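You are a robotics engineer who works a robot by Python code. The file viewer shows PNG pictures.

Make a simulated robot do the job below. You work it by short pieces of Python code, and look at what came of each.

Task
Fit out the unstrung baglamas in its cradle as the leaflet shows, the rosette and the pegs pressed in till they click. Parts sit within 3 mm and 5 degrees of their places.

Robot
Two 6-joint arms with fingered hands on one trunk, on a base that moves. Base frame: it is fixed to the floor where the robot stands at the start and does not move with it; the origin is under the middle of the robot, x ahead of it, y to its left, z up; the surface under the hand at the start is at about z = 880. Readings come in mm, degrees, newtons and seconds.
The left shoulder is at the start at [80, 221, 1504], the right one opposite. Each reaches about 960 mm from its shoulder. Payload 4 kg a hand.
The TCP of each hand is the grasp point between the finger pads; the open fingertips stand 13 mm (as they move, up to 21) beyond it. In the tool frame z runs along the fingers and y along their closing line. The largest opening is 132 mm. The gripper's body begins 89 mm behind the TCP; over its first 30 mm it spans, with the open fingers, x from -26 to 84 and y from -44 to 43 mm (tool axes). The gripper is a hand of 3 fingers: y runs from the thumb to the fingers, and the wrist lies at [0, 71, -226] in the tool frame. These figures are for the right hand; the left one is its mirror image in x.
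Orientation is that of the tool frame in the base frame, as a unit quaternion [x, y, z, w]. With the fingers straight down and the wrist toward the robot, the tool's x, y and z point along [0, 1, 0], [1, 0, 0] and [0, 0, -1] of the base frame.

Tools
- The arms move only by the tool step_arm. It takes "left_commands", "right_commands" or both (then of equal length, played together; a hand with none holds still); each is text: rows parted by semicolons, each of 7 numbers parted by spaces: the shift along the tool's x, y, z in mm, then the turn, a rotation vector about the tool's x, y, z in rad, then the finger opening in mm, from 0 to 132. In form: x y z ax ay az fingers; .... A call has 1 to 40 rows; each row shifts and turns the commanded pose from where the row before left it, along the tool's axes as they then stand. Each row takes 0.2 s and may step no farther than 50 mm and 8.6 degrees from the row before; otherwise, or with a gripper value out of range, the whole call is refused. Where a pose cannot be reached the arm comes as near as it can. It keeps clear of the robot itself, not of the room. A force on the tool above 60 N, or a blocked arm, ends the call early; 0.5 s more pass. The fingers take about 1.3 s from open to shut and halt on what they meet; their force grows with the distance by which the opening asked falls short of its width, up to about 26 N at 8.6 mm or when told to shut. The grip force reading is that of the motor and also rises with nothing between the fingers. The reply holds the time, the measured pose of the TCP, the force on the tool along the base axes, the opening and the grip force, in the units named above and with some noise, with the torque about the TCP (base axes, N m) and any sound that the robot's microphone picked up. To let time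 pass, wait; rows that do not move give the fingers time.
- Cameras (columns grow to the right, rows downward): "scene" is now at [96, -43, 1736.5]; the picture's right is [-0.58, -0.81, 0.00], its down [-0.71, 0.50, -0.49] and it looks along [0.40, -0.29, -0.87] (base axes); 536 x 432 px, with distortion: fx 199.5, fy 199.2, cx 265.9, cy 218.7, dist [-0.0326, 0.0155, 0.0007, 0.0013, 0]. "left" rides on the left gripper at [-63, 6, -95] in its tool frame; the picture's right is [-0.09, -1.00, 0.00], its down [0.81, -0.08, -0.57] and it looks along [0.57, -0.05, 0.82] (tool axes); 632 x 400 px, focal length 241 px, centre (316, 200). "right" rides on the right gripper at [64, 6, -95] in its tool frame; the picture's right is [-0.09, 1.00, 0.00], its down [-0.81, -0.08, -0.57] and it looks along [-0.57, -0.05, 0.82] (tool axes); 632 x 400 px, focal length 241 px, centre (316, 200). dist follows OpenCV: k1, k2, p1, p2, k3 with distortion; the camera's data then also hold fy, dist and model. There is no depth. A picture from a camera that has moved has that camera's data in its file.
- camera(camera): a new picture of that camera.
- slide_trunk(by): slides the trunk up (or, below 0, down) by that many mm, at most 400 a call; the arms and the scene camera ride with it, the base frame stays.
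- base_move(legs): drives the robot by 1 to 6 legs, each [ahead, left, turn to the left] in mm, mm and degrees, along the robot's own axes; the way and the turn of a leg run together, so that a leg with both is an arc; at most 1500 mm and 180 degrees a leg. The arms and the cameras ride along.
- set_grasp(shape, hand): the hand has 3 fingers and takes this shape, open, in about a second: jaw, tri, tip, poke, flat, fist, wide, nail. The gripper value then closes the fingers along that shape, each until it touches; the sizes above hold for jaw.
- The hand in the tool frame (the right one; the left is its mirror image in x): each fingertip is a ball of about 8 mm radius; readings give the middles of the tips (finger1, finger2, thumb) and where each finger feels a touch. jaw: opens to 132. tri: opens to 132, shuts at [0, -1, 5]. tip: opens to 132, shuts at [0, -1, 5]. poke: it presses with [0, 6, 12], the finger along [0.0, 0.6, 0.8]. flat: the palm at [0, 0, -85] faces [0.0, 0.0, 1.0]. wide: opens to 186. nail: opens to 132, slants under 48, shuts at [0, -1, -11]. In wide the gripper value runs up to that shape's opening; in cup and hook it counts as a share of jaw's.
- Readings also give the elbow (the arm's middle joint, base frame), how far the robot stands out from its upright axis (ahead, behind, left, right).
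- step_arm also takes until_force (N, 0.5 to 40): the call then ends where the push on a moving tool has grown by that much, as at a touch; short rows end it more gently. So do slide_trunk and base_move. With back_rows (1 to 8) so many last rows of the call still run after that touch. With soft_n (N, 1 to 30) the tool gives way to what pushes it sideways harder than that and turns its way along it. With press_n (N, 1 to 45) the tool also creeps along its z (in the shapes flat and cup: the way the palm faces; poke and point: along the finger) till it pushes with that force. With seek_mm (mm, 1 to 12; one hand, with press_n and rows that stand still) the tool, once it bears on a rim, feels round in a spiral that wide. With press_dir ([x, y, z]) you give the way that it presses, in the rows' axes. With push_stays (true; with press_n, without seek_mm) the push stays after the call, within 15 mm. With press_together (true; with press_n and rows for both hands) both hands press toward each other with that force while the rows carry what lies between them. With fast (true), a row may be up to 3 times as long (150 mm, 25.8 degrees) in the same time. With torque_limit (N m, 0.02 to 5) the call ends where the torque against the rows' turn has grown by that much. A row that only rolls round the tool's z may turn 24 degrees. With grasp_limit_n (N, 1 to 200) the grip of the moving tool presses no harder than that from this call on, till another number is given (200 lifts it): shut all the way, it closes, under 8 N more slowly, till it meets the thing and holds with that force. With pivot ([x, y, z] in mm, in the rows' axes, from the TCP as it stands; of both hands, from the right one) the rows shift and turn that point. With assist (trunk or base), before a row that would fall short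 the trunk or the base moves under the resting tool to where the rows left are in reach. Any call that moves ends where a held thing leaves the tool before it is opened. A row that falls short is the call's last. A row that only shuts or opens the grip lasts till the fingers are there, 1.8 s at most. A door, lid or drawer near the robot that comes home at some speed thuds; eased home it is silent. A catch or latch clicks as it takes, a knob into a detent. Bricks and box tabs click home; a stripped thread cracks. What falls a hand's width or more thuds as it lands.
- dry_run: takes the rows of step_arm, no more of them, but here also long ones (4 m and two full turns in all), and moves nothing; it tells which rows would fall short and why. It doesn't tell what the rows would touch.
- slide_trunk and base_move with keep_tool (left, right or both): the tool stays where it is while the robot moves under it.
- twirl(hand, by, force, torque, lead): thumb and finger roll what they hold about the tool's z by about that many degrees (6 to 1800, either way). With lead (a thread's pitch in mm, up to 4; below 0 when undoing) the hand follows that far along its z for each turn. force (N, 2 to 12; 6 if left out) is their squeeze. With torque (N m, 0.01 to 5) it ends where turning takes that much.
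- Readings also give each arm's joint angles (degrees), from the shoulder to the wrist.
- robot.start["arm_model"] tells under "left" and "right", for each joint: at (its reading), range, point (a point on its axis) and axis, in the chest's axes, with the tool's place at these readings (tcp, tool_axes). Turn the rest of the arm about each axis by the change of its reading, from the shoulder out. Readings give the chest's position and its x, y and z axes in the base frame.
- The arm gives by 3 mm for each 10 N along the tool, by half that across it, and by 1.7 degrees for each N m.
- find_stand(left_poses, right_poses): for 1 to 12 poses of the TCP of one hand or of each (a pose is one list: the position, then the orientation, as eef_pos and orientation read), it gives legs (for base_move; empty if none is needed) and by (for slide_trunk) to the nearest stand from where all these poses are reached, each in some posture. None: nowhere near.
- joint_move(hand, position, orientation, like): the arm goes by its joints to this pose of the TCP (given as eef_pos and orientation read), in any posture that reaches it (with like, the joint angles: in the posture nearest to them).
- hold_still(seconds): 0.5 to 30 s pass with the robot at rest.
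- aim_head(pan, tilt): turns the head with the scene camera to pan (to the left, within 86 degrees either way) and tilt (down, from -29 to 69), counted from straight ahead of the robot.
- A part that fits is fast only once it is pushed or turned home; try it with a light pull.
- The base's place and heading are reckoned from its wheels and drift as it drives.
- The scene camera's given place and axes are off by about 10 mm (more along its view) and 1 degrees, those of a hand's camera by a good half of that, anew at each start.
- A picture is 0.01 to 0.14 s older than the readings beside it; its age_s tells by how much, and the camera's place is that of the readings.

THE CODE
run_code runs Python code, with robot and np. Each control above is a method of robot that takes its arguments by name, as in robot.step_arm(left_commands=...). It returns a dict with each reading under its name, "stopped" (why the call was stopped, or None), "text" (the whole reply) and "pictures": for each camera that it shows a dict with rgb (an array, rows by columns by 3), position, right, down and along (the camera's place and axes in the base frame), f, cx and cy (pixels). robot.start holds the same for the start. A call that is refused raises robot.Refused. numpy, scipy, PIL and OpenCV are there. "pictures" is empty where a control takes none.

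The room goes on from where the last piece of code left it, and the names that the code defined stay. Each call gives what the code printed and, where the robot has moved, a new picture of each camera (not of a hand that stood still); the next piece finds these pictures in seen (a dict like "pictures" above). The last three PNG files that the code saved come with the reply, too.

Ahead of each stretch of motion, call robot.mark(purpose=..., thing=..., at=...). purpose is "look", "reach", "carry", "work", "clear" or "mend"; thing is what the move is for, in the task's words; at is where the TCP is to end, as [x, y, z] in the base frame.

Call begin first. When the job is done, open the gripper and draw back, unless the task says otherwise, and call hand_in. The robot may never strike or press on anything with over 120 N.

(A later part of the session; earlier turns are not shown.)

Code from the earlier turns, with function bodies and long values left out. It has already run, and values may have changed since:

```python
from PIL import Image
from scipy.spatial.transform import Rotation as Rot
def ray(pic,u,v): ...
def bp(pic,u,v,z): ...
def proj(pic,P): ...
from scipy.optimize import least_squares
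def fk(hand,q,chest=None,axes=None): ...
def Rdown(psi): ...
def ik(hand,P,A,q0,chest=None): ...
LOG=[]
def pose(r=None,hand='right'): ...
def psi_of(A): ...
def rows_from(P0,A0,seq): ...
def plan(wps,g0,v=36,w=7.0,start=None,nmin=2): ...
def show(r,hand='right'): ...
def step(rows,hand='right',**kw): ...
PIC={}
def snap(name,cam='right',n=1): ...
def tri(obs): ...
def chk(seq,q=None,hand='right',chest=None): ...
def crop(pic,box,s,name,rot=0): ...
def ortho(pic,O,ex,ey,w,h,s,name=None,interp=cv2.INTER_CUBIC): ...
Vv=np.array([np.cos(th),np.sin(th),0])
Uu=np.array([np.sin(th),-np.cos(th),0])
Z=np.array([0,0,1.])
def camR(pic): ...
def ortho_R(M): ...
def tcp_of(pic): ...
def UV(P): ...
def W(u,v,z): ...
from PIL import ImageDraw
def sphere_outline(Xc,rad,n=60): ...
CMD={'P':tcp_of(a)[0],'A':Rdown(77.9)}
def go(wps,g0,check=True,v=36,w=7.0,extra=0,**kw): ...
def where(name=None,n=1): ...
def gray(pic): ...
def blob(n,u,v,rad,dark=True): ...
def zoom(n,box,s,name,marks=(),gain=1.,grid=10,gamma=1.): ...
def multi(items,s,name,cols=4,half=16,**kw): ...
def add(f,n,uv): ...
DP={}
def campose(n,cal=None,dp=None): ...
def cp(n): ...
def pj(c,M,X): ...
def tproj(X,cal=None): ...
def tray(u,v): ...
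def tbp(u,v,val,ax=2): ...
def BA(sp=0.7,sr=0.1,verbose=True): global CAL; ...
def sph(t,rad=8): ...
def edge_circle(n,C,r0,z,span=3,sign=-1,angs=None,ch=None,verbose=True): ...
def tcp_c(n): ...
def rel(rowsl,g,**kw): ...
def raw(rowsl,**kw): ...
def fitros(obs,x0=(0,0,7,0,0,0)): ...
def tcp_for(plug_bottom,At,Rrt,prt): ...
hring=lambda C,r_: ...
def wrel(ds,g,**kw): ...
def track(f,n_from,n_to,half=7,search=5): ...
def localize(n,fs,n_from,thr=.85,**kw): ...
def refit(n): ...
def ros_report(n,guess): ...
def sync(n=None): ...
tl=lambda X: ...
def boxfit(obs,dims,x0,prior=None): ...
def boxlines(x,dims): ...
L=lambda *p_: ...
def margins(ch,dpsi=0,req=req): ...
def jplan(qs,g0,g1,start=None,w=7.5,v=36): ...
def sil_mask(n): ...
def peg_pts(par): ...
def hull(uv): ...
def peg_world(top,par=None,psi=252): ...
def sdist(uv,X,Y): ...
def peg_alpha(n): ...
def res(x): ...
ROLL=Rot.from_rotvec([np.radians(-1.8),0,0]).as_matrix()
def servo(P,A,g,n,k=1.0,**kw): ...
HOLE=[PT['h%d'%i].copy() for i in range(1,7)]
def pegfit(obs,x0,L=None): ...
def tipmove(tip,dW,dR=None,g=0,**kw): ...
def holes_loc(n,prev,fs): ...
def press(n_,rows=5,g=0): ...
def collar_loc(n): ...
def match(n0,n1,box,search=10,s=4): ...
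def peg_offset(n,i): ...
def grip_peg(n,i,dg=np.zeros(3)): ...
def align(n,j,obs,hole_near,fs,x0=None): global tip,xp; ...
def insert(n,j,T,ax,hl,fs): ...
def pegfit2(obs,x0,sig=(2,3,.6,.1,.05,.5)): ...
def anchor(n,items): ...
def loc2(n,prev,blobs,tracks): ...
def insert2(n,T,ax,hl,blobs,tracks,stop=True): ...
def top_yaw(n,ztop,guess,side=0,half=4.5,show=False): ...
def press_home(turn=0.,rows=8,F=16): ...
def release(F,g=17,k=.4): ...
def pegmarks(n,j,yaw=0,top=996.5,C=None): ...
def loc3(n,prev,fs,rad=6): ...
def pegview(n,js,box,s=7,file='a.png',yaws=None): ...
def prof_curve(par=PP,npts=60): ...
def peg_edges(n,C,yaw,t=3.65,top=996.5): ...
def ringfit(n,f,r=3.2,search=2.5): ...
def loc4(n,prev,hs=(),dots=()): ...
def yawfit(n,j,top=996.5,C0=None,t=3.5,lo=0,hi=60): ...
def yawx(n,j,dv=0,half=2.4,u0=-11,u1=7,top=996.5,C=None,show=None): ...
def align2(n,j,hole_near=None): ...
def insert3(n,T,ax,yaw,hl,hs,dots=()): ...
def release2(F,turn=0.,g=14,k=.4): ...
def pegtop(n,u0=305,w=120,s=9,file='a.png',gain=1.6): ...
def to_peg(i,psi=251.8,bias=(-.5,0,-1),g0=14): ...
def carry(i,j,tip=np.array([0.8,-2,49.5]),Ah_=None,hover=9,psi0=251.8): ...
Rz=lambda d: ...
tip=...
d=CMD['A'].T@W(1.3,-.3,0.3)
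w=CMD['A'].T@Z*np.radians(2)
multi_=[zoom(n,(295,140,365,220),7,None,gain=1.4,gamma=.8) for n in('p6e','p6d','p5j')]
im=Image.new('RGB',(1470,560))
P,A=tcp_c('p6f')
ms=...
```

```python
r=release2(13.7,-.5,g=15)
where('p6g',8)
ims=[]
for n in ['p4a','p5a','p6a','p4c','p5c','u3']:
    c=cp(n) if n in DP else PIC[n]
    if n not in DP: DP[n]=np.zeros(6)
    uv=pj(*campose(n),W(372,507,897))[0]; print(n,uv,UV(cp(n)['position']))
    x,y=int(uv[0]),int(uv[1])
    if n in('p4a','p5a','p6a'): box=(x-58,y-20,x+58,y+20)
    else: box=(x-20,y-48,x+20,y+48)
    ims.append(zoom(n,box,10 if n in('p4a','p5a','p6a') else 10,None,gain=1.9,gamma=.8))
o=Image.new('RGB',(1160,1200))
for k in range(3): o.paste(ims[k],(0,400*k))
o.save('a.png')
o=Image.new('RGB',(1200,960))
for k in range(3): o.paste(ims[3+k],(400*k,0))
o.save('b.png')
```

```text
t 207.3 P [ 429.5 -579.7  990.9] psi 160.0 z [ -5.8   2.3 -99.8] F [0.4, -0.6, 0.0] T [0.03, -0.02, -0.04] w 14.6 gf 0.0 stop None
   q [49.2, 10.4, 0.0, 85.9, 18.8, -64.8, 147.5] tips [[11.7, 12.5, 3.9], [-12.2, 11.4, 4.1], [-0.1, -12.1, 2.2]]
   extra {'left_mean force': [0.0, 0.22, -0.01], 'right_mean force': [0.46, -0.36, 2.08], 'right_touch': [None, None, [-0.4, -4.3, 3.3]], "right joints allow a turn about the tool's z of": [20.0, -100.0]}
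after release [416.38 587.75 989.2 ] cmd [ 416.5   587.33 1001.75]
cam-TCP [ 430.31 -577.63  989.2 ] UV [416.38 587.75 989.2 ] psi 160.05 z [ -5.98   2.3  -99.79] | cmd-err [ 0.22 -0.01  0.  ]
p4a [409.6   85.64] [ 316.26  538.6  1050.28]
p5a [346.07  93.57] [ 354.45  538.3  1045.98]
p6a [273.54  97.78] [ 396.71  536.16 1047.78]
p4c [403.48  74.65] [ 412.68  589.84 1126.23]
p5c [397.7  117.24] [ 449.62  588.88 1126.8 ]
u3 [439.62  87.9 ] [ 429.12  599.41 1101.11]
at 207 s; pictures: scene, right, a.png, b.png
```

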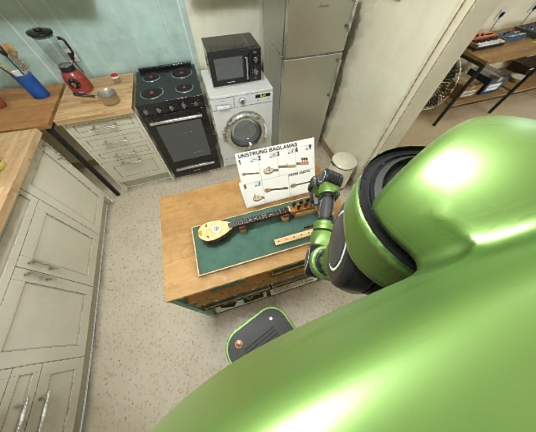

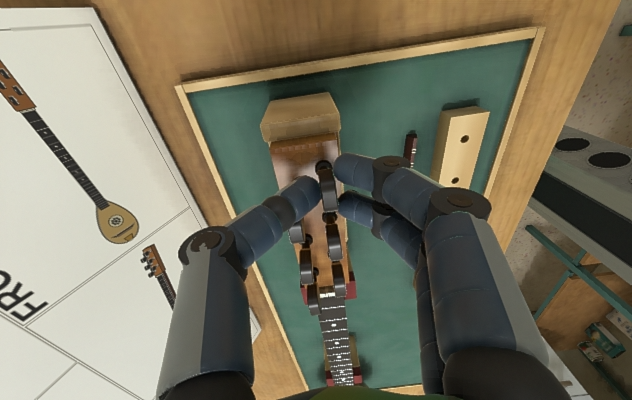

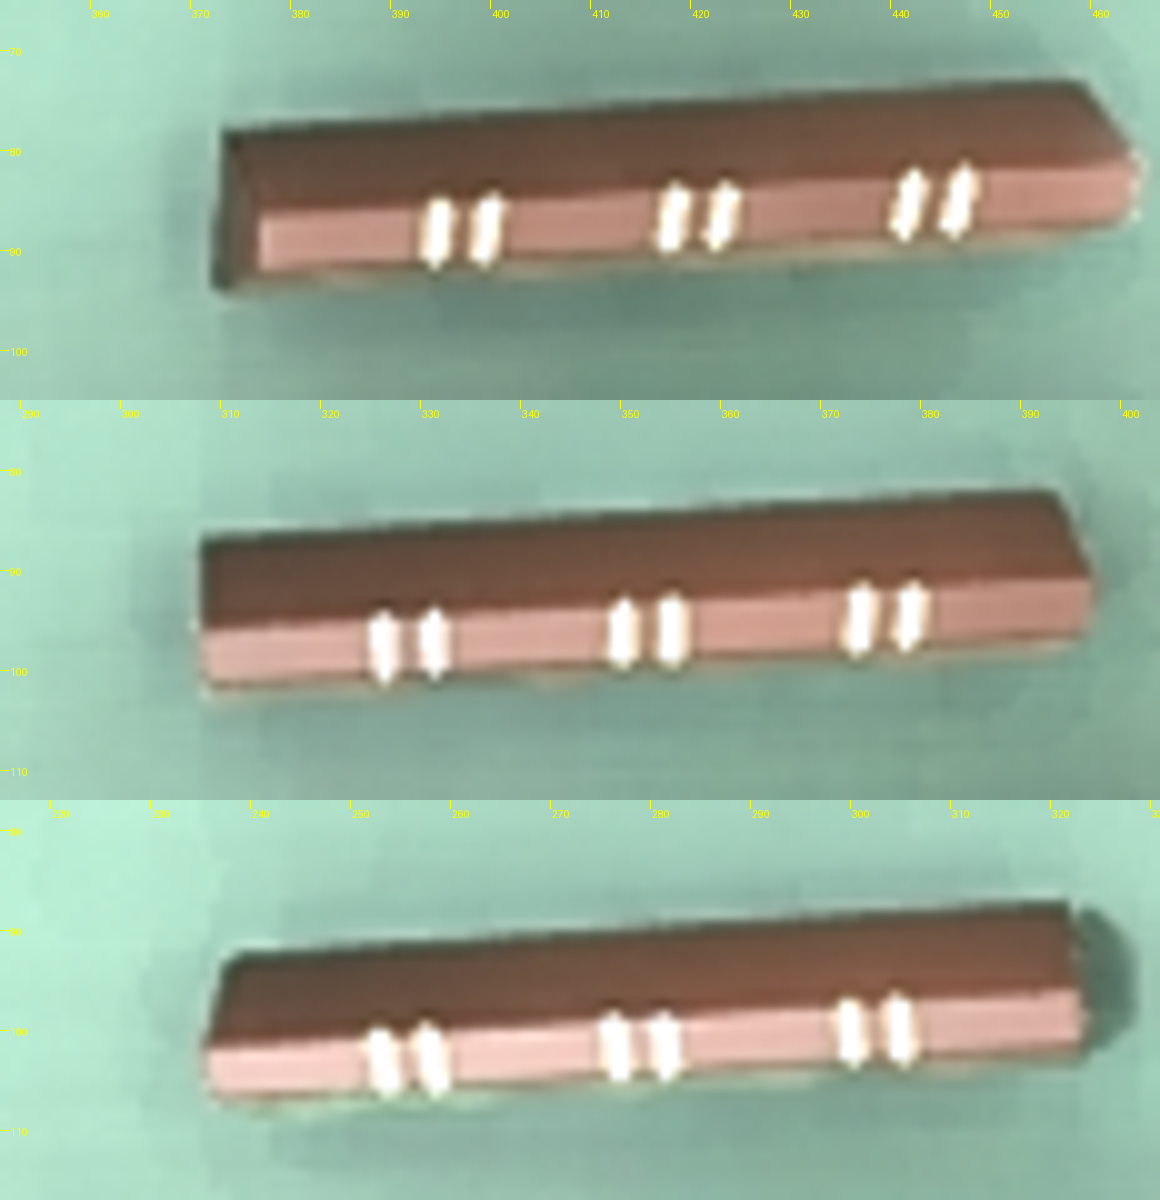

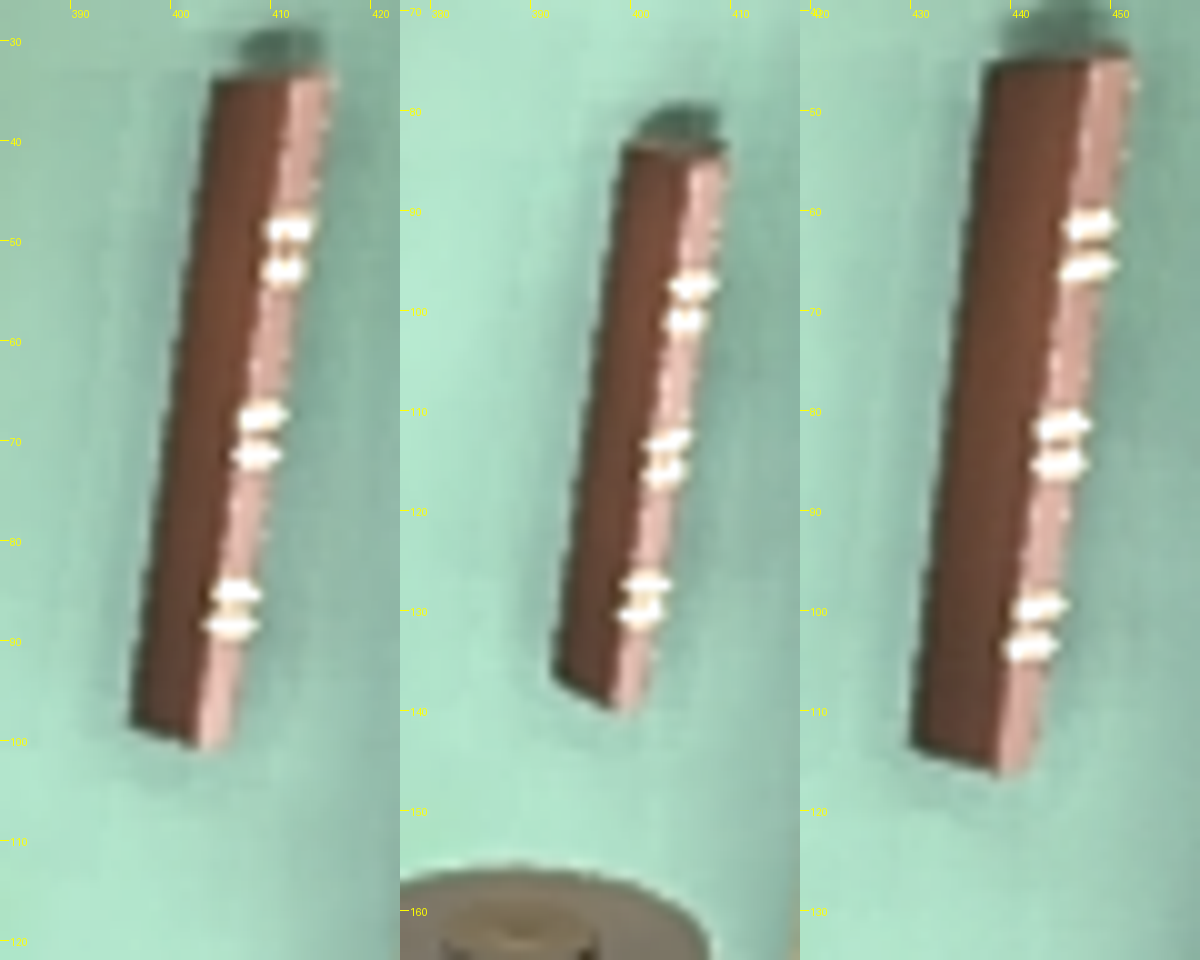

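```python
BO={'p4a':{'bFL':(373.0,77.9),'bNL':(372.2,94.2),'tFL':(376.9,85.9),'tNL':(376.9,92.1),'bFR':(459.3,72.9),'tFR':(465.2,80.3),'tNR':(464.5,87.0)},
'p5a':{'bFL':(308.0,86.8),'tFL':(308.0,96.0),'tNL':(308.6,102.0),'bFR':(393.6,81.8),'tFR':(397.3,90.3),'tNR':(396.8,96.6)},
'p6a':{'bFL':(237.7,92.3),'tFL':(235.6,101.7),'tNL':(236.5,107.3),'bFR':(322.0,87.0),'tFR':(322.6,95.7),'tNR':(323.3,102.3)},
'p4c':{'bFR':(404.2,34.0),'tFR':(412.2,33.3),'tNR':(416.0,33.0),'bFL':(395.8,98.6),'tFL':(402.5,101.0),'tNL':(405.8,100.8)},
'u3':{'bFR':(437.5,45.1),'tFR':(448.0,44.3),'tNR':(452.2,44.3),'bFL':(429.8,113.7),'tFL':(438.4,116.7),'tNL':(442.0,116.3)},
'p5c':{'bFR':(399.2,83.6),'tFR':(406.0,84.2),'tNR':(409.6,84.0),'bFL':(392.1,137.0),'tFL':(397.8,140.3),'tNL':(400.9,140.0)}}
def bcorner(k,sh):
    L,wb,wt,h=sh
    return np.array([(L/2 if k[2]=='R' else -L/2),((wb if k[0]=='b' else wt)/2)*(1 if k[1]=='F' else -1),0 if k[0]=='b' else h])
def res(x):
    u,v,z,yaw=x[:4]; sh=x[4:8]; e1=np.cos(yaw)*Uu+np.sin(yaw)*Vv; e2=np.cross(Z,e1); out=[]
    for i,n in enumerate(BO):
        dp=np.r_[x[8+3*i:11+3*i],0,0,0]; c,M=campose(n,None,dp)
        for k,o in BO[n].items():
            q=bcorner(k,sh); out+=list((pj(c,M,W(u,v,z)+q[0]*e1+q[1]*e2+q[2]*Z)[0]-o)/.3)
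    return np.r_[out,x[8:]/.8]
s=least_squares(res,np.r_[375,507,892.4,-.04,50,9,4,9,np.zeros(18)]); x=s.x
print('UVz',x[:3],'yaw',np.degrees(x[3]),'L,wb,wt,h',x[4:8],'rms',np.sqrt((s.fun[:-18]**2).mean())*.3); print(x[8:].reshape(-1,3))
cov=np.linalg.inv(s.jac.T@s.jac); print(np.sqrt(np.diag(cov))[:8])
BR=dict(C=W(*x[:3]),yaw=np.degrees(x[3]),sh=x[4:8].copy())
# the place on the soundboard
print([n for n in PIC if n in DP and n.startswith('r')])
im=ortho(cp('r18'),W(-175,665,962.3),Uu,-Vv,130,135,8); im=Image.fromarray(im); d=ImageDraw.Draw(im)
for u in range(-170,-45,10): d.line([((u+175)*8,0),((u+175)*8,10)],fill='red'); d.text(((u+175)*8+2,10),str(u),fill='red')
for v in range(540,665,10): d.line([(0,(665-v)*8),(10,(665-v)*8)],fill='red'); d.text((12,(665-v)*8-4),str(v),fill='red')
im.save('a.png')
```

```text
UVz [376.13 506.05 891.01] yaw -2.999069459548363 L,wb,wt,h [50.56  9.24  3.21  9.32] rms 0.2623502490543028
[[-0.34  1.01 -0.61]
 [-0.02 -0.82  0.38]
 [ 0.61 -0.93  0.02]
 [ 0.78  0.23  0.37]
 [-1.    0.62  0.23]
 [-0.03 -0.1  -0.39]]
[0.34 0.46 1.12 0.   0.3  0.15 0.08 0.22]
['r0', 'r1', 'r2', 'r3', 'r4', 'r8', 'r9', 'r10', 'r11', 'r12', 'r13', 'r14', 'r15', 'r16', 'r17', 'r18', 'r19', 'r20', 'r21', 'r22', 'r23', 'r24', 'r25', 'r26', 'r27', 'r28', 'r29', 'r30']
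at 207 s; pictures: a.png
```

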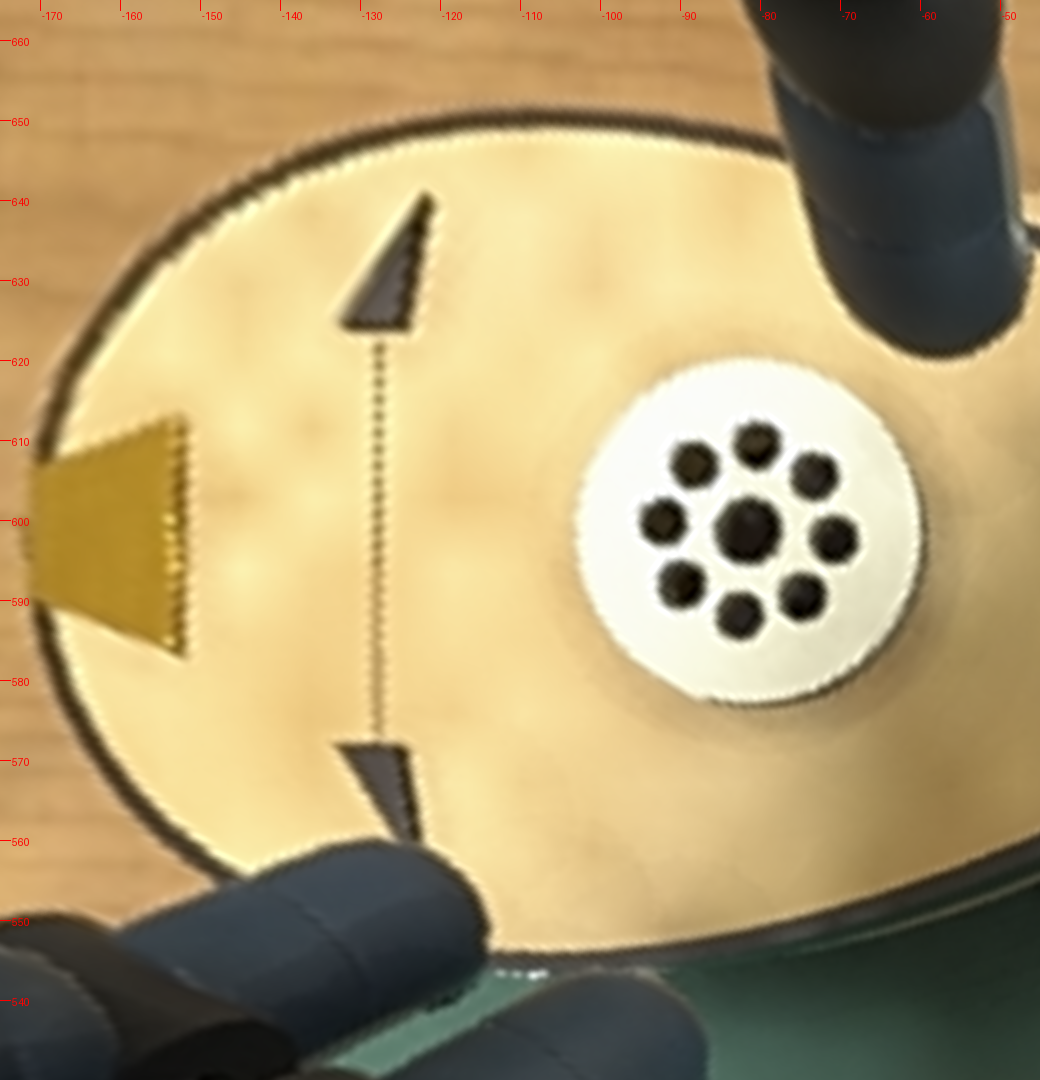

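```python
def tbx(u,v,x):
    a=tbp(u,v,0.); b=tbp(u,v,50.); t=(x-a[0])/(b[0]-a[0]); return a+t*(b-a)
Image.fromarray(np.clip(np.asarray(PIC['p6a']['rgb'])*1.5,0,255).astype(np.uint8)).crop((140,130,560,400)).resize((1260,810),Image.BICUBIC).save('a.png')
print([ (n,) for n in PIC][:80])
o=Image.new('RGB',(1264,800))
for k,n in enumerate(['r1','r8','r18','r24']): o.paste(Image.fromarray(np.asarray(PIC[n]['rgb']).astype(np.uint8)),(632*(k%2),400*(k//2)))
o.save('b.png')
```

```text
[('r0',), ('s0',), ('r1',), ('r2',), ('r3',), ('s3',), ('r4',), ('r5',), ('r6',), ('r7',), ('r8',), ('r9',), ('_',), ('r10',), ('r11',), ('r12',), ('r13',), ('r14',), ('r15',), ('r16',), ('r17',), ('r18',), ('r19',), ('r20',), ('r21',), ('r22',), ('r23',), ('r24',), ('r25',), ('r26',), ('r27',), ('r28',), ('r29',), ('r30',), ('p1a',), ('p1b',), ('p1c',), ('p1d',), ('p1e',), ('p1f',), ('p1g',), ('p1h',), ('p1i',), ('p1j',), ('p1k',), ('p2a',), ('p2b',), ('p2c',), ('p2c2',), ('p2c3',), ('p2c4',), ('p3a',), ('p3b',), ('p3c',), ('p3c2',), ('p3c3',), ('p3d',), ('p3e',), ('p3f',), ('p3g',), ('p3h',), ('q1',), ('t1',), ('t2',), ('t3',), ('u0',), ('u1',), ('u2',), ('u3',), ('u4',), ('u5',), ('p4a',), ('p4b',), ('p4c',), ('p4c2',), ('p4c3',), ('p4d',), ('p4e',), ('p4f',), ('p5a',)]
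at 207 s; pictures: a.png, b.png
```

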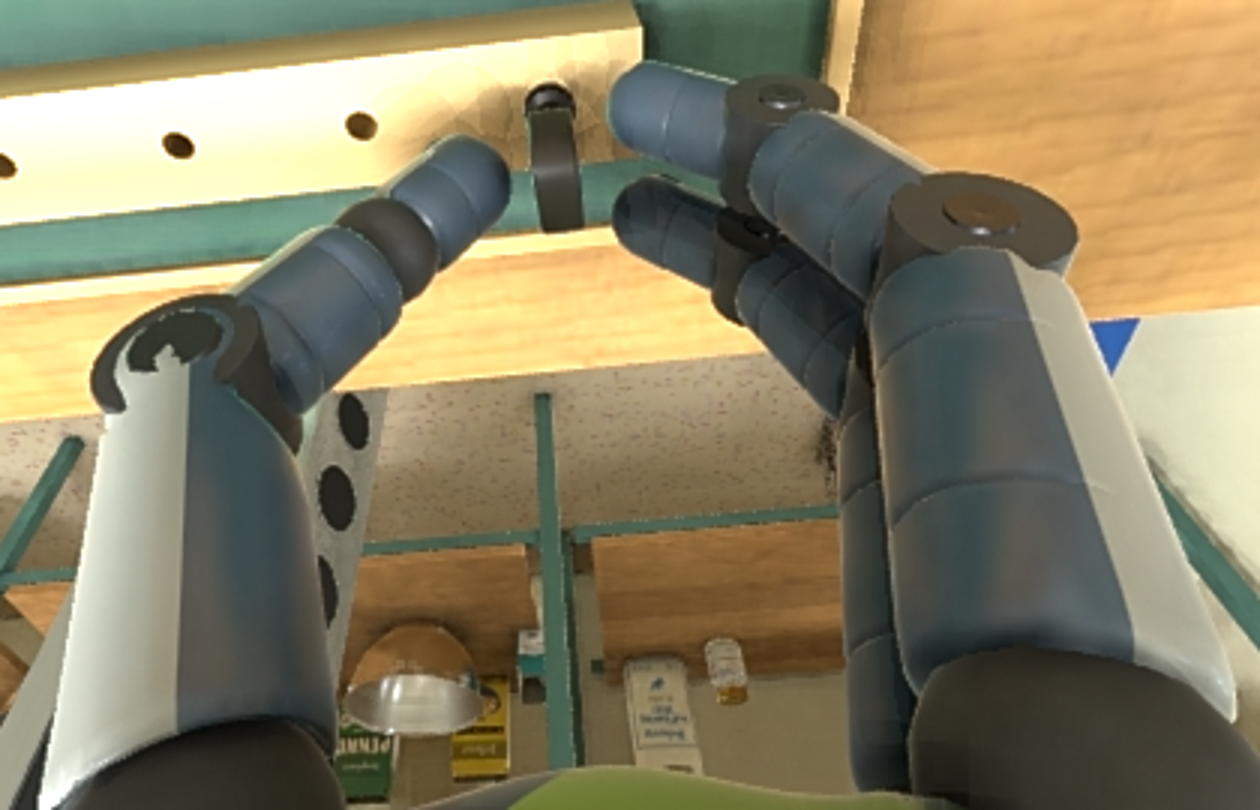

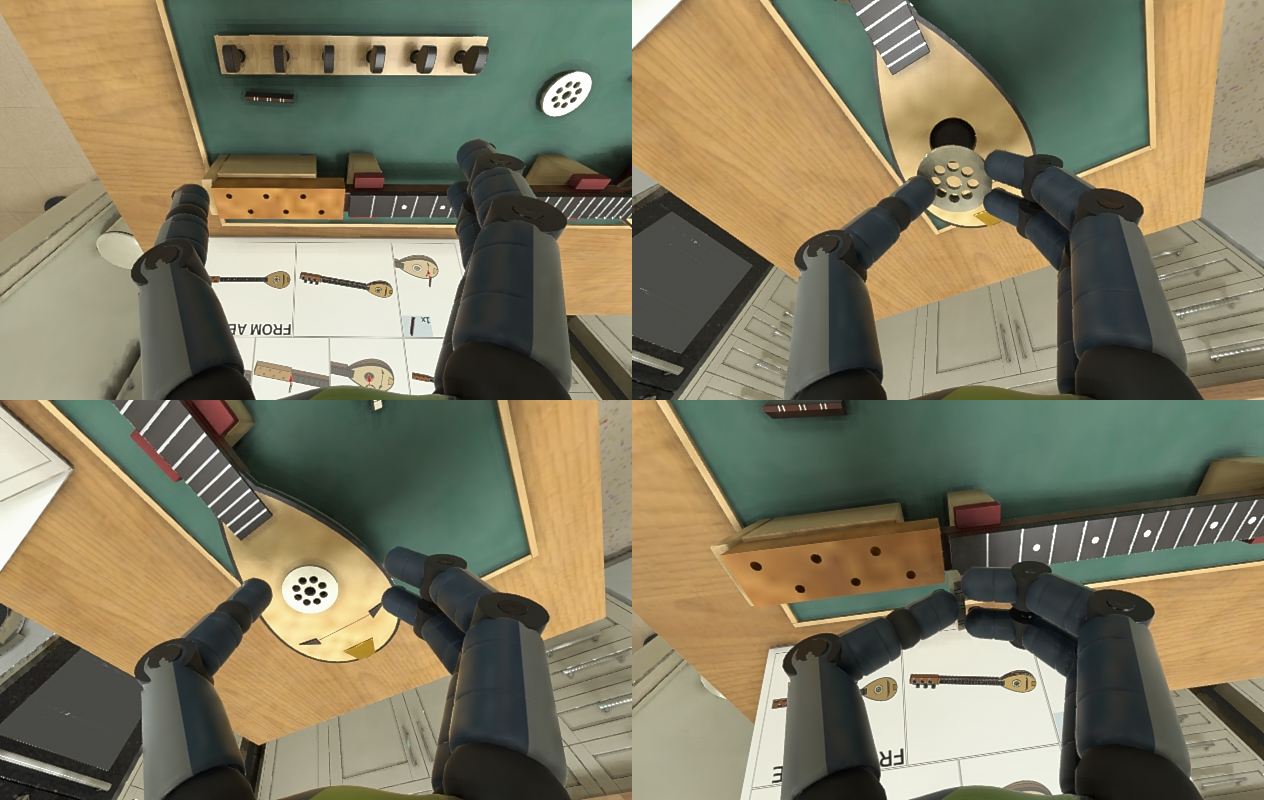

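```python
f=lambda x,y:(140+x/3,130+y/3)
for xx in (20,21,22): print('finger DIP',tbp(*f(782,96),xx,0),'PIP',tbp(*f(981,210),xx+1.5,0))
print('thumb IP',tbp(*f(388,250),0,0),'MCP',tbp(*f(175,340),11,0))
print('tips proj',tproj(np.array([[11.9,16,5],[-12,16.4,5],[0,-17.5,3.7]])))
# rack
for n in('p6a','p5a'): pass
print('rack corners',UV(bp(cp('p6a') if 'p6a' in DP else PIC['p6a'],*f(641,27),909.5)),UV(bp(cp('p6a'),*f(0,90),909.5)),UV(bp(cp('p6a'),*f(632,0),892.4)))
im=ortho(cp('p5c'),W(330,600,909.5),Uu,-Vv,140,180,6); im=Image.fromarray(im); d=ImageDraw.Draw(im)
for u in range(330,470,10): d.line([((u-330)*6,0),((u-330)*6,10)],fill='red'); d.text(((u-330)*6+2,10),str(u),fill='red')
for v in range(420,600,10): d.line([(0,(600-v)*6),(10,(600-v)*6)],fill='red'); d.text((12,(600-v)*6-4),str(v),fill='red')
im.save('a.png')
```

```text
finger DIP [ 20.    32.16 -10.98] PIP [ 21.5   43.68 -42.99]
finger DIP [ 21.    31.54 -12.88] PIP [ 22.5   42.8  -44.29]
finger DIP [ 22.    30.92 -14.78] PIP [ 23.5   41.91 -45.58]
thumb IP [  0.   -28.97 -13.93] MCP [ 11.   -47.97 -43.02]
tips proj [[357.75 165.14]
 [358.49 203.12]
 [295.6  191.44]]
rack corners [416.51 481.29 909.5 ] [285.29 483.34 909.5 ] [417.12 480.87 892.4 ]
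at 207 s; pictures: a.png
```

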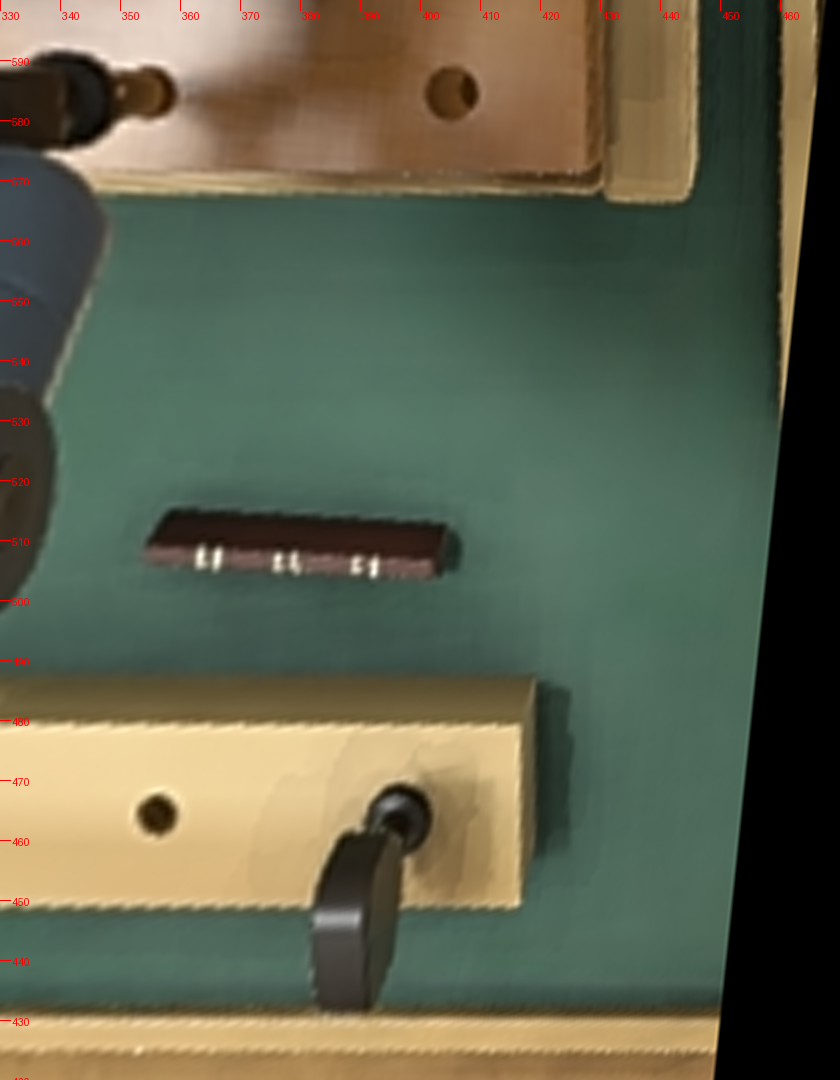

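```python
for n,pix in (('p6b',((385,161),(447,202))),('p5h',((403,161),(483,204))),('r1',((500,163),(533,208)))):
    print(n,[np.round(tbp(*p,xx,0),1) for p,xx in zip(pix,(21,22.5))])
print([(round(r['time'],1),round(r['right_opening'],1)) for r in LOG[:4]] if 'right_opening' in LOG[0] else list(LOG[0].keys()))
zoom('r1',(430,120,600,260),5,'a.png',gain=1.5)
zoom('p6b',(320,130,500,240),5,'b.png',gain=1.5)
```

```text
p6b [array([ 21. ,  25.5, -10.7]), array([ 22.5,  36.7, -44.5])]
p5h [array([ 21. ,  32.7, -12.2]), array([ 22.5,  46.2, -46.8])]
r1 [array([ 21. ,  67. , -20.7]), array([ 22.5,  58. , -50.3])]
['stopped', 'text', 'time_s', 'left_eef_pos', 'left_orientation', 'left_ft_force', 'left_ft_torque', 'left_gripper_width', 'left_grip_force', 'left_shape', 'left_fingertips', 'left_joint angles', 'left_elbow', 'right_eef_pos', 'right_orientation', 'right_ft_force', 'right_ft_torque', 'right_gripper_width', 'right_grip_force', 'right_shape', 'right_fingertips', 'right_joint angles', 'right_elbow', "right joints allow a turn about the tool's z of", 'trunk travel left (down, up)', 'robot x, y, heading', 'stands out', 'chest position', 'chest axes', 'head pan, tilt', 'pictures']
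at 207 s; pictures: a.png, b.png
```

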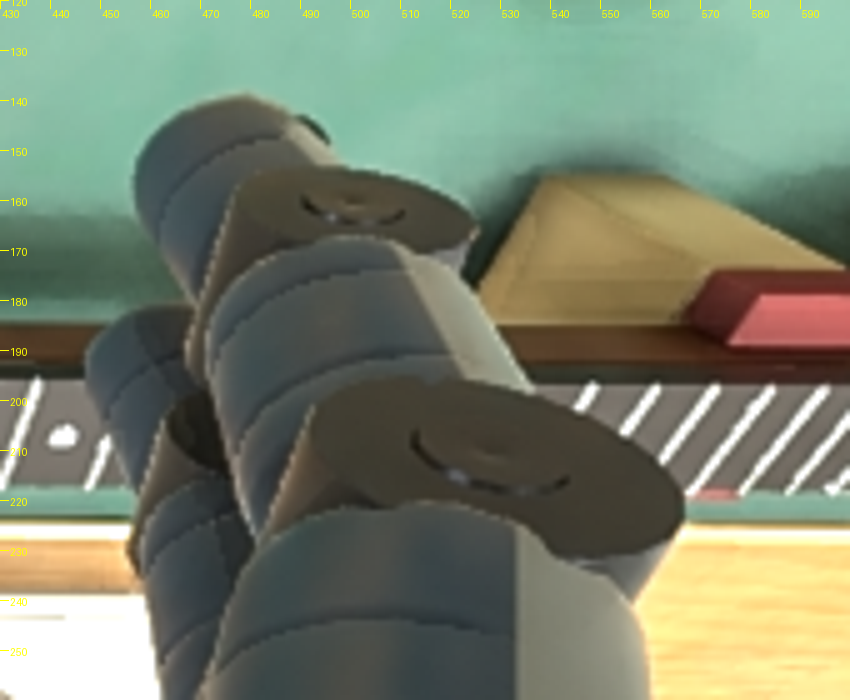

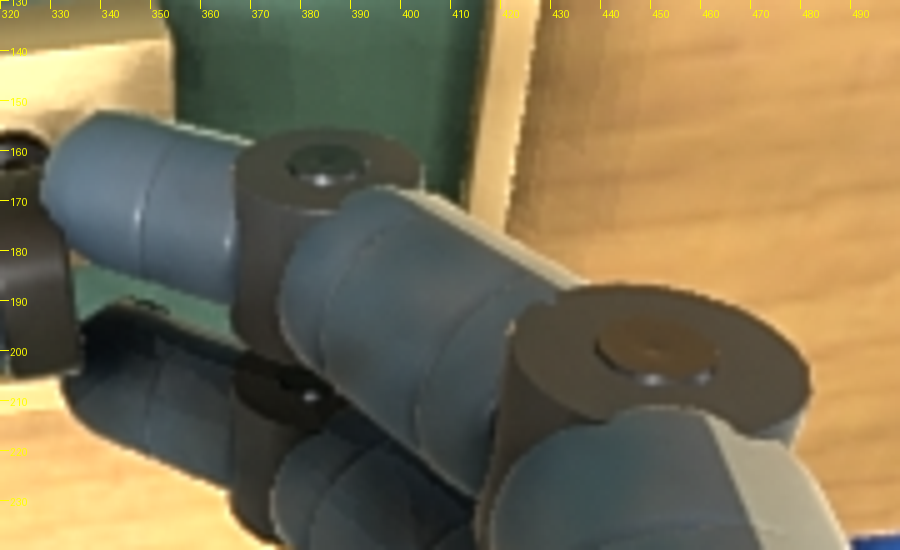

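```python
def Ahand(th,lean=5.,roll=-3.):
    return Rdown(162+th)@Rot.from_rotvec([np.radians(roll),0,0]).as_matrix()@Rot.from_rotvec([0,np.radians(lean),0]).as_matrix()
A_=Ahand(80); print('x axis z-comp (should be +)',A_[2,0],'y z-comp',A_[2,1])
def links(g):
    a=g/2+7.7; I=lambda v:np.interp(a,[10,16,29,74],v)
    L=[]
    for x in(12,-12):
        t=np.array([x,a,5.]); d=np.array([x,I([25.5,31,41,67]),I([-10.7,-12.5,-15,-20.7])]); p=np.array([x,I([36.7,43,49,58]),-45.]); m=np.array([x,30,-95.])
        L+=[(t,d,8.3),(d,p,9.5),(p,m,12)]
    t=np.array([0,-a-1,3.4]); d=np.array([0,I([-24,-29,-39,-66]),-14.]); p=np.array([0,I([-44,-48,-53,-64]),-43.]); m=np.array([0,-32,-95.])
    L+=[(t,d,8.3),(d,p,9.5),(p,m,12.5)]
    return L
BOX={'rack':((177,451,880),(417,481.5,909.5)),'support':((325,571.5,880),(447,622,951)),'head':((298,575,950),(434,617,963)),'pegs':((311,581.5,960),(426,610,996.7)),'post':((275,570,880),(302,625,966)),'neck':((-20,582,940),(300,612,966)),'rim':((460,400,880),(470,700,896))}
def clear(P,A,g):
    pts=[];rad=[]
    for a,b,r_ in links(g):
        for s in np.linspace(0,1,9): pts.append(a+s*(b-a)); rad.append(r_)
    for x in(45,60,72,84):
        for y in(-18,-6,6,18,30): pts.append(np.array([x,y,-89.])); rad.append(0)
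    Q=np.array([UV(P+A@p) for p in pts]); rad=np.array(rad); out={}
    for k,(lo,hi) in BOX.items():
        out[k]=round(float((np.linalg.norm(np.maximum(0,np.maximum(np.array(lo)-Q,Q-np.array(hi))),axis=1)-rad).min()),1)
    return out
def pose_f2(u,v,z,th,g,lean=5.):
    A=Ahand(th,lean); return (W(u,v,z)-A@np.array([-12,g/2+7.7,5.]),A,g)
def pushsim(seq,mu=1.,c=14.6,q0=(376.1,506.05,np.radians(-3)),zm=892.):
    q=np.array(q0,float); prev=None; hit=set()
    for P,A,g in seq:
        a=g/2+7.7; tips=[UV(P+A@np.array(t)) for t in([-12,a,5.],[12,a,5.],[0,-a-1,3.4])]
        for k,t in enumerate(tips):
            hc=t[2]-zm
            if hc>17.3: continue
            R=np.array([[np.cos(q[2]),-np.sin(q[2])],[np.sin(q[2]),np.cos(q[2])]]); p=R.T@(t[:2]-q[:2])
            hw=np.clip(4.62-(hc-2.46)*.323,1.6,4.62); rr=7.6 if hc<11.8 else np.sqrt(max(64-(hc-9.3)**2,.01))
            cpt=np.clip(p,[-25.2,-hw],[25.2,hw]); d=cpt-p; dist=np.linalg.norm(d)
            if dist<rr and prev is not None:
                hit.add(k); n=d/dist; tt=np.array([-n[1],n[0]]); vp=R.T@(t[:2]-prev[k][:2]); pen=rr-dist
                vp=n*pen+tt*(tt@vp)
                J=np.array([[1,0,-cpt[1]],[0,1,cpt[0]]]); Am=np.diag([1,1,1/c**2]); K=J@Am@J.T
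                f=np.linalg.solve(K,vp)
                if abs(f@tt)>mu*(f@n):
                    f=n+np.sign(f@tt)*mu*tt; f*=pen/(n@K@f)
                v=Am@J.T@f; q[:2]+=R@v[:2]; q[2]+=v[2]
        prev=tips
    return np.r_[q[:2],np.degrees(q[2])],hit
def dense(wp,n=60):
    wp=np.array(wp,float); s=np.linspace(0,len(wp)-1,n*(len(wp)-1)+1); return [pose_f2(*[np.interp(x,np.arange(len(wp)),wp[:,k]) for k in range(wp.shape[1])]) for x in s]
zf=892+8.8
SW=[(394,493.1,zf,80,42),(394,500,zf,79,38),(393,507,zf,77,34),(391,514,zf,74,30),(388,520,zf,71,26),(384.5,526,zf,68,22)]
for w_ in SW: print(w_,clear(*pose_f2(*w_)))
sq=dense(SW)
for mu in(.4,1,1.5):
    for c in(12,14.6,20,25.5): print(mu,c,pushsim(sq,mu,c))
```

```text
x axis z-comp (should be +) 0.08703629883128321 y z-comp 0.05233595624294385
(394, 493.1, 900.8, 80, 42) {'rack': 1.6, 'support': 45.0, 'head': 36.2, 'pegs': 3.5, 'post': 43.2, 'neck': 55.3, 'rim': 48.7}
(394, 500, 900.8, 79, 38) {'rack': 8.2, 'support': 36.7, 'head': 35.4, 'pegs': 2.6, 'post': 36.3, 'neck': 48.4, 'rim': 47.8}
(393, 507, 900.8, 77, 34) {'rack': 14.4, 'support': 27.3, 'head': 30.5, 'pegs': 2.5, 'post': 28.6, 'neck': 40.5, 'rim': 47.5}
(391, 514, 900.8, 74, 30) {'rack': 20.0, 'support': 17.0, 'head': 20.4, 'pegs': 1.8, 'post': 20.7, 'neck': 32.1, 'rim': 47.9}
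(388, 520, 900.8, 71, 26) {'rack': 24.9, 'support': 8.2, 'head': 11.7, 'pegs': 1.4, 'post': 14.7, 'neck': 25.2, 'rim': 49.2}
(384.5, 526, 900.8, 68, 22) {'rack': 29.8, 'support': -0.2, 'head': 3.5, 'pegs': 0.7, 'post': 10.4, 'neck': 19.2, 'rim': 51.0}
0.4 12 (array([370.91, 517.92,  70.77]), {0, 1})
0.4 14.6 (array([370.19, 521.41,  60.4 ]), {0, 1})
0.4 20 (array([368.44, 525.13,  42.33]), {0})
0.4 25.5 (array([367.2 , 527.78,  29.93]), {0})
1 12 (array([372.03, 520.36,  72.34]), {0, 1})
1 14.6 (array([370.62, 522.03,  60.78]), {0, 1})
1 20 (array([368.43, 525.12,  42.33]), {0})
1 25.5 (array([367.2 , 527.78,  29.93]), {0})
1.5 12 (array([372.15, 520.62,  72.55]), {0, 1})
1.5 14.6 (array([370.62, 522.01,  60.83]), {0, 1})
1.5 20 (array([368.43, 525.12,  42.33]), {0})
1.5 25.5 (array([367.2 , 527.78,  29.93]), {0})
at 207 s; pictures: none, as the robot has not moved
```

```python
SW=[(396,493.1,zf,80,43,7),(396,500,zf,82,40,7),(395,507,zf,84,37,7),(393,514,zf,85,34,7),(390,520.5,zf,86,31,7),(386,526,zf,86,28,7),(381,530,zf,85,25,7)]
for w_ in SW: print(w_,clear(*pose_f2(*w_)))
sq=dense(SW)
def grasp_pose(q,g=15,lean=3.5,zm=892.,th=None):
    A=Ahand(q[2] if th is None else th,lean); return (W(q[0],q[1],zm+9.4)-A@np.array([0,0,4.6]),A,g)
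for mu in(.4,1.2):
    for c in(12,14.6,20,25.5):
        q,h=pushsim(sq,mu,c); print(mu,c,q,h,clear(*grasp_pose(q)))
o=chk([pose_f2(*w_) for w_ in SW],q=[50,0,0,90,30,-100,70])
```

```text
(396, 493.1, 900.8, 80, 43, 7) {'rack': 1.3, 'support': 46.3, 'head': 38.8, 'pegs': 6.5, 'post': 44.9, 'neck': 57.1, 'rim': 47.7}
(396, 500, 900.8, 82, 40, 7) {'rack': 8.2, 'support': 39.6, 'head': 38.3, 'pegs': 6.0, 'post': 41.6, 'neck': 53.7, 'rim': 47.8}
(395, 507, 900.8, 84, 37, 7) {'rack': 15.1, 'support': 32.5, 'head': 37.6, 'pegs': 5.2, 'post': 37.9, 'neck': 50.0, 'rim': 48.8}
(393, 514, 900.8, 85, 34, 7) {'rack': 21.6, 'support': 25.5, 'head': 33.0, 'pegs': 5.2, 'post': 32.6, 'neck': 44.7, 'rim': 50.5}
(390, 520.5, 900.8, 86, 31, 7) {'rack': 27.9, 'support': 18.9, 'head': 26.2, 'pegs': 3.9, 'post': 27.5, 'neck': 39.6, 'rim': 53.0}
(386, 526, 900.8, 86, 28, 7) {'rack': 33.2, 'support': 13.4, 'head': 20.8, 'pegs': 4.0, 'post': 21.8, 'neck': 33.9, 'rim': 56.2}
(381, 530, 900.8, 85, 25, 7) {'rack': 36.8, 'support': 9.5, 'head': 17.3, 'pegs': 3.5, 'post': 16.2, 'neck': 28.3, 'rim': 60.0}
0.4 12 [369.63 518.14  84.45] {0} {'rack': 13.4, 'support': 34.6, 'head': 34.4, 'pegs': 1.4, 'post': 40.5, 'neck': 52.5, 'rim': 55.5}
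0.4 14.6 [368.1  522.35  73.38] {0} {'rack': 12.7, 'support': 25.6, 'head': 28.8, 'pegs': 1.0, 'post': 27.7, 'neck': 39.4, 'rim': 56.0}
0.4 20 [364.92 525.81  52.36] {0} {'rack': 9.2, 'support': 5.1, 'head': 8.8, 'pegs': 0.7, 'post': 14.4, 'neck': 24.2, 'rim': 60.1}
0.4 25.5 [363.05 529.03  37.56] {0} {'rack': 9.4, 'support': -7.8, 'head': -3.5, 'pegs': 1.4, 'post': 16.0, 'neck': 21.4, 'rim': 65.1}
1.2 12 [370.33 521.99  86.58] {0} {'rack': 18.0, 'support': 30.1, 'head': 34.4, 'pegs': 1.4, 'post': 38.8, 'neck': 50.8, 'rim': 55.1}
1.2 14.6 [368.3  522.96  73.47] {0} {'rack': 13.2, 'support': 25.0, 'head': 28.3, 'pegs': 0.7, 'post': 27.3, 'neck': 39.0, 'rim': 55.8}
1.2 20 [364.92 525.81  52.36] {0} {'rack': 9.2, 'support': 5.1, 'head': 8.8, 'pegs': 0.7, 'post': 14.4, 'neck': 24.2, 'rim': 60.1}
1.2 25.5 [362.83 528.86  37.55] {0} {'rack': 9.3, 'support': -7.6, 'head': -3.4, 'pegs': 1.4, 'post': 15.8, 'neck': 21.3, 'rim': 65.3}
min [ 50.52   4.95   0.    72.04  34.88 -96.11  56.84] max [ 53.97   9.81   0.    78.05  35.74 -94.65  60.59] end [ 50.52   9.81   0.    72.04  35.38 -94.65  58.65]
at 207 s; pictures: none, as the robot has not moved
```

```python
pu=UV(CMD['P'])
hov=pose_f2(396,493.3,zf+22,80,43,7)
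wps=[(W(pu[0]+.7,pu[1]-.3,pu[2]+4),CMD['A'],15),(W(pu[0]+.7,pu[1]-.5,1016),CMD['A'],15),(W(412,570,1026),Rdown(168)@ROLL,20),(W(393,531,1014),Ahand(38,3),31),(W(375,513,972),Ahand(70,6),43),hov]
rows,seq=plan(wps,15,v=26,w=7.8,start=(CMD['P'],CMD['A']))
for s_ in seq: c_=clear(*s_); print(np.round(UV(s_[0])),min(c_,key=c_.get),min(c_.values()))
robot.mark(purpose='reach',thing='bridge',at=list(pose_f2(396,493.3,zf,80,43,7)[0]))
r=go(wps,15,v=26,w=7.8,extra=2)
where('b1',8); DP['b1']=np.zeros(6)
def bridge_marks(n,q,z=892.):
    a=np.radians(q[2]); e1=np.cos(a)*Uu+np.sin(a)*Vv; e2=np.cross(Z,e1); C=W(q[0],q[1],z)
    p=lambda k:(lambda x:C+x[0]*e1+x[1]*e2+x[2]*Z)(bcorner(k,BR['sh']))
    return [pj(*campose(n),np.array([p(k) for k in ks])) for ks in(('bFL','bFR','bNR','bNL','bFL'),('tFL','tFR','tNR','tNL','tFL'))]
zoom('b1',(240,110,440,240),6,'a.png',gain=1.8,gamma=.8,marks=bridge_marks('b1',(376.1,506.05,-3),891.5))
```

```text
[417. 587. 999.] pegs -8.3
[ 417.  587. 1017.] pegs 7.5
[ 412.  571. 1026.] pegs 16.9
[ 408.  560. 1025.] pegs 16.4
[ 404.  550. 1023.] pegs 17.0
[ 400.  541. 1020.] pegs 19.6
[ 395.  534. 1016.] pegs 23.2
[ 391.  529. 1012.] pegs 27.1
[ 387.  524. 1006.] pegs 30.4
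[383. 520. 997.] pegs 33.6
[379. 516. 986.] pegs 38.5
[375. 513. 974.] support 42.2
[372. 511. 954.] rack 33.3
[370. 510. 936.] rack 16.2
[369. 510. 928.] rack 9.5
min [ 48.71   3.26   0.    82.61  18.02 -98.86  62.88] max [ 54.12  10.55   0.    97.42  37.73 -65.71 148.71] end [ 53.95   4.27   0.    82.61  35.99 -97.83  62.88]
t 210.8 P [ 369.5 -509.9  928.7] psi -118.2 z [  8.2 -10.1 -99.2] F [-0.6, -0.4, 0.6] T [-0.02, 0.02, -0.01] w 43.0 gf 0.0 stop None
   q [54.6, 4.1, 0.0, 83.0, 36.2, -98.1, 62.7] tips [[12.1, 29.1, 4.8], [-12.1, 28.8, 5.4], [-0.2, -29.6, 4.0]]
   extra {'left_mean force': [0.23, -0.28, -0.66], 'right_mean force': [-0.04, 0.16, -0.35], "right joints allow a turn about the tool's z of": [100.0, -40.0]}
cam-TCP [ 369.7  -508.65  927.55] UV [369.51 508.79 927.55] psi -118.30 z [  8.39 -10.35 -99.11] | cmd-err [-0.91 -0.33 -0.14]
at 211 s; pictures: scene, right, a.png
```

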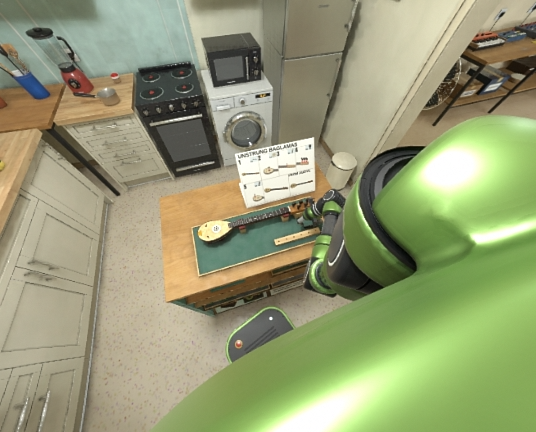

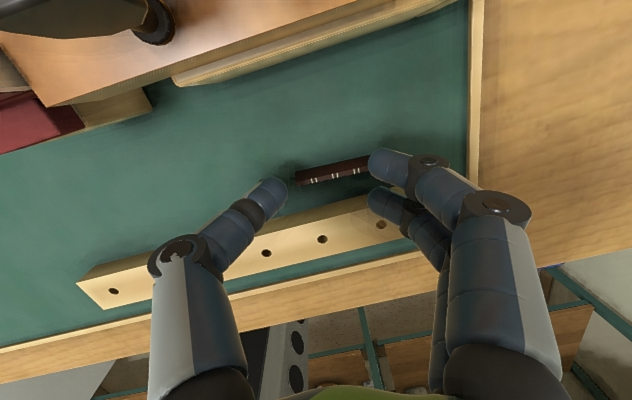

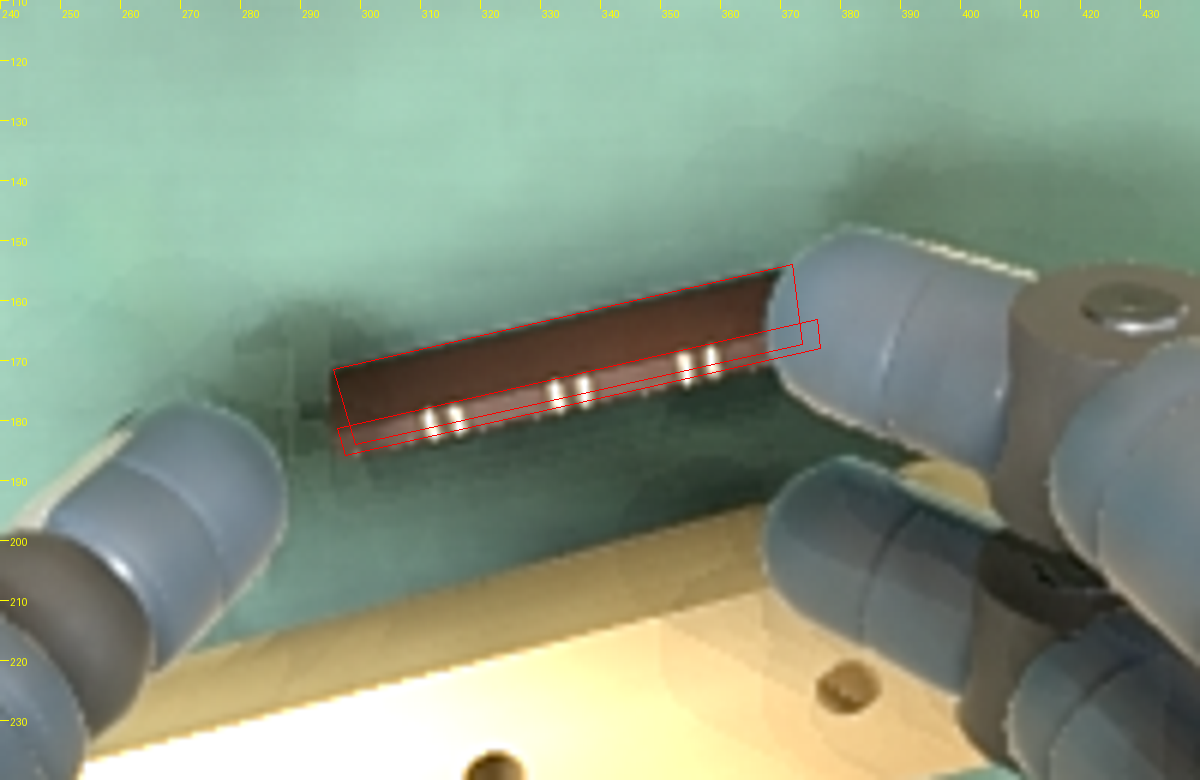

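```python
r=wrel([(-.3,.5,-7),(0,0,-7),(0,0,-4),(0,0,-2),(0,0,-1.5),(0,0,-1.2),(0,0,-1.2),(0,0,-1.2)],43,until_force=1.8)
where('b2',8); DP['b2']=np.zeros(6)
P,A=tcp_c('b2'); print([np.round(UV(P+A@np.array(t)),1) for t in r['right_fingertips']], r.get('right_touch'))
zoom('b2',(240,110,440,240),6,'a.png',gain=1.8,gamma=.8,marks=bridge_marks('b2',(376.1,506.05,-3),891.5))
```

```text
t 212.7 P [ 371.  -509.2  907.9] psi -118.4 z [  8.6 -10.2 -99.1] F [-0.2, 0.6, 1.0] T [0.03, -0.01, -0.01] w 42.9 gf 0.1 stop stopped in row 6 (right hand): the force on the tool changed by as much as was asked; the commanded pose now lies on the row's line, as far along as the tool got
   q [54.4, 4.8, 0.0, 78.7, 36.0, -95.2, 60.8] tips [[12.1, 29.1, 4.8], [-12.1, 28.8, 5.4], [-0.2, -29.6, 4.0]]
   extra {'right_touch': [None, None, [-5.1, -33.1, 14.0]], "right joints allow a turn about the tool's z of": [100.0, -250.0], 'stopped in row 6 (right hand)': "the force on the tool changed by as much as was asked; the commanded pose now lies on the row's line, as far along as the tool got"}
cam-TCP [ 370.7  -508.48  907.87] UV [369.04 509.69 907.87] psi -118.36 z [  8.45 -10.15 -99.12] | cmd-err [-0.48 -0.29  0.  ]
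[array([400.1, 516.8, 906. ]), array([395.6, 493.3, 902.5]), array([340.2, 515.3, 902.4])] [None, None, [-5.1, -33.1, 14.0]]
at 213 s; pictures: scene, right, a.png
```

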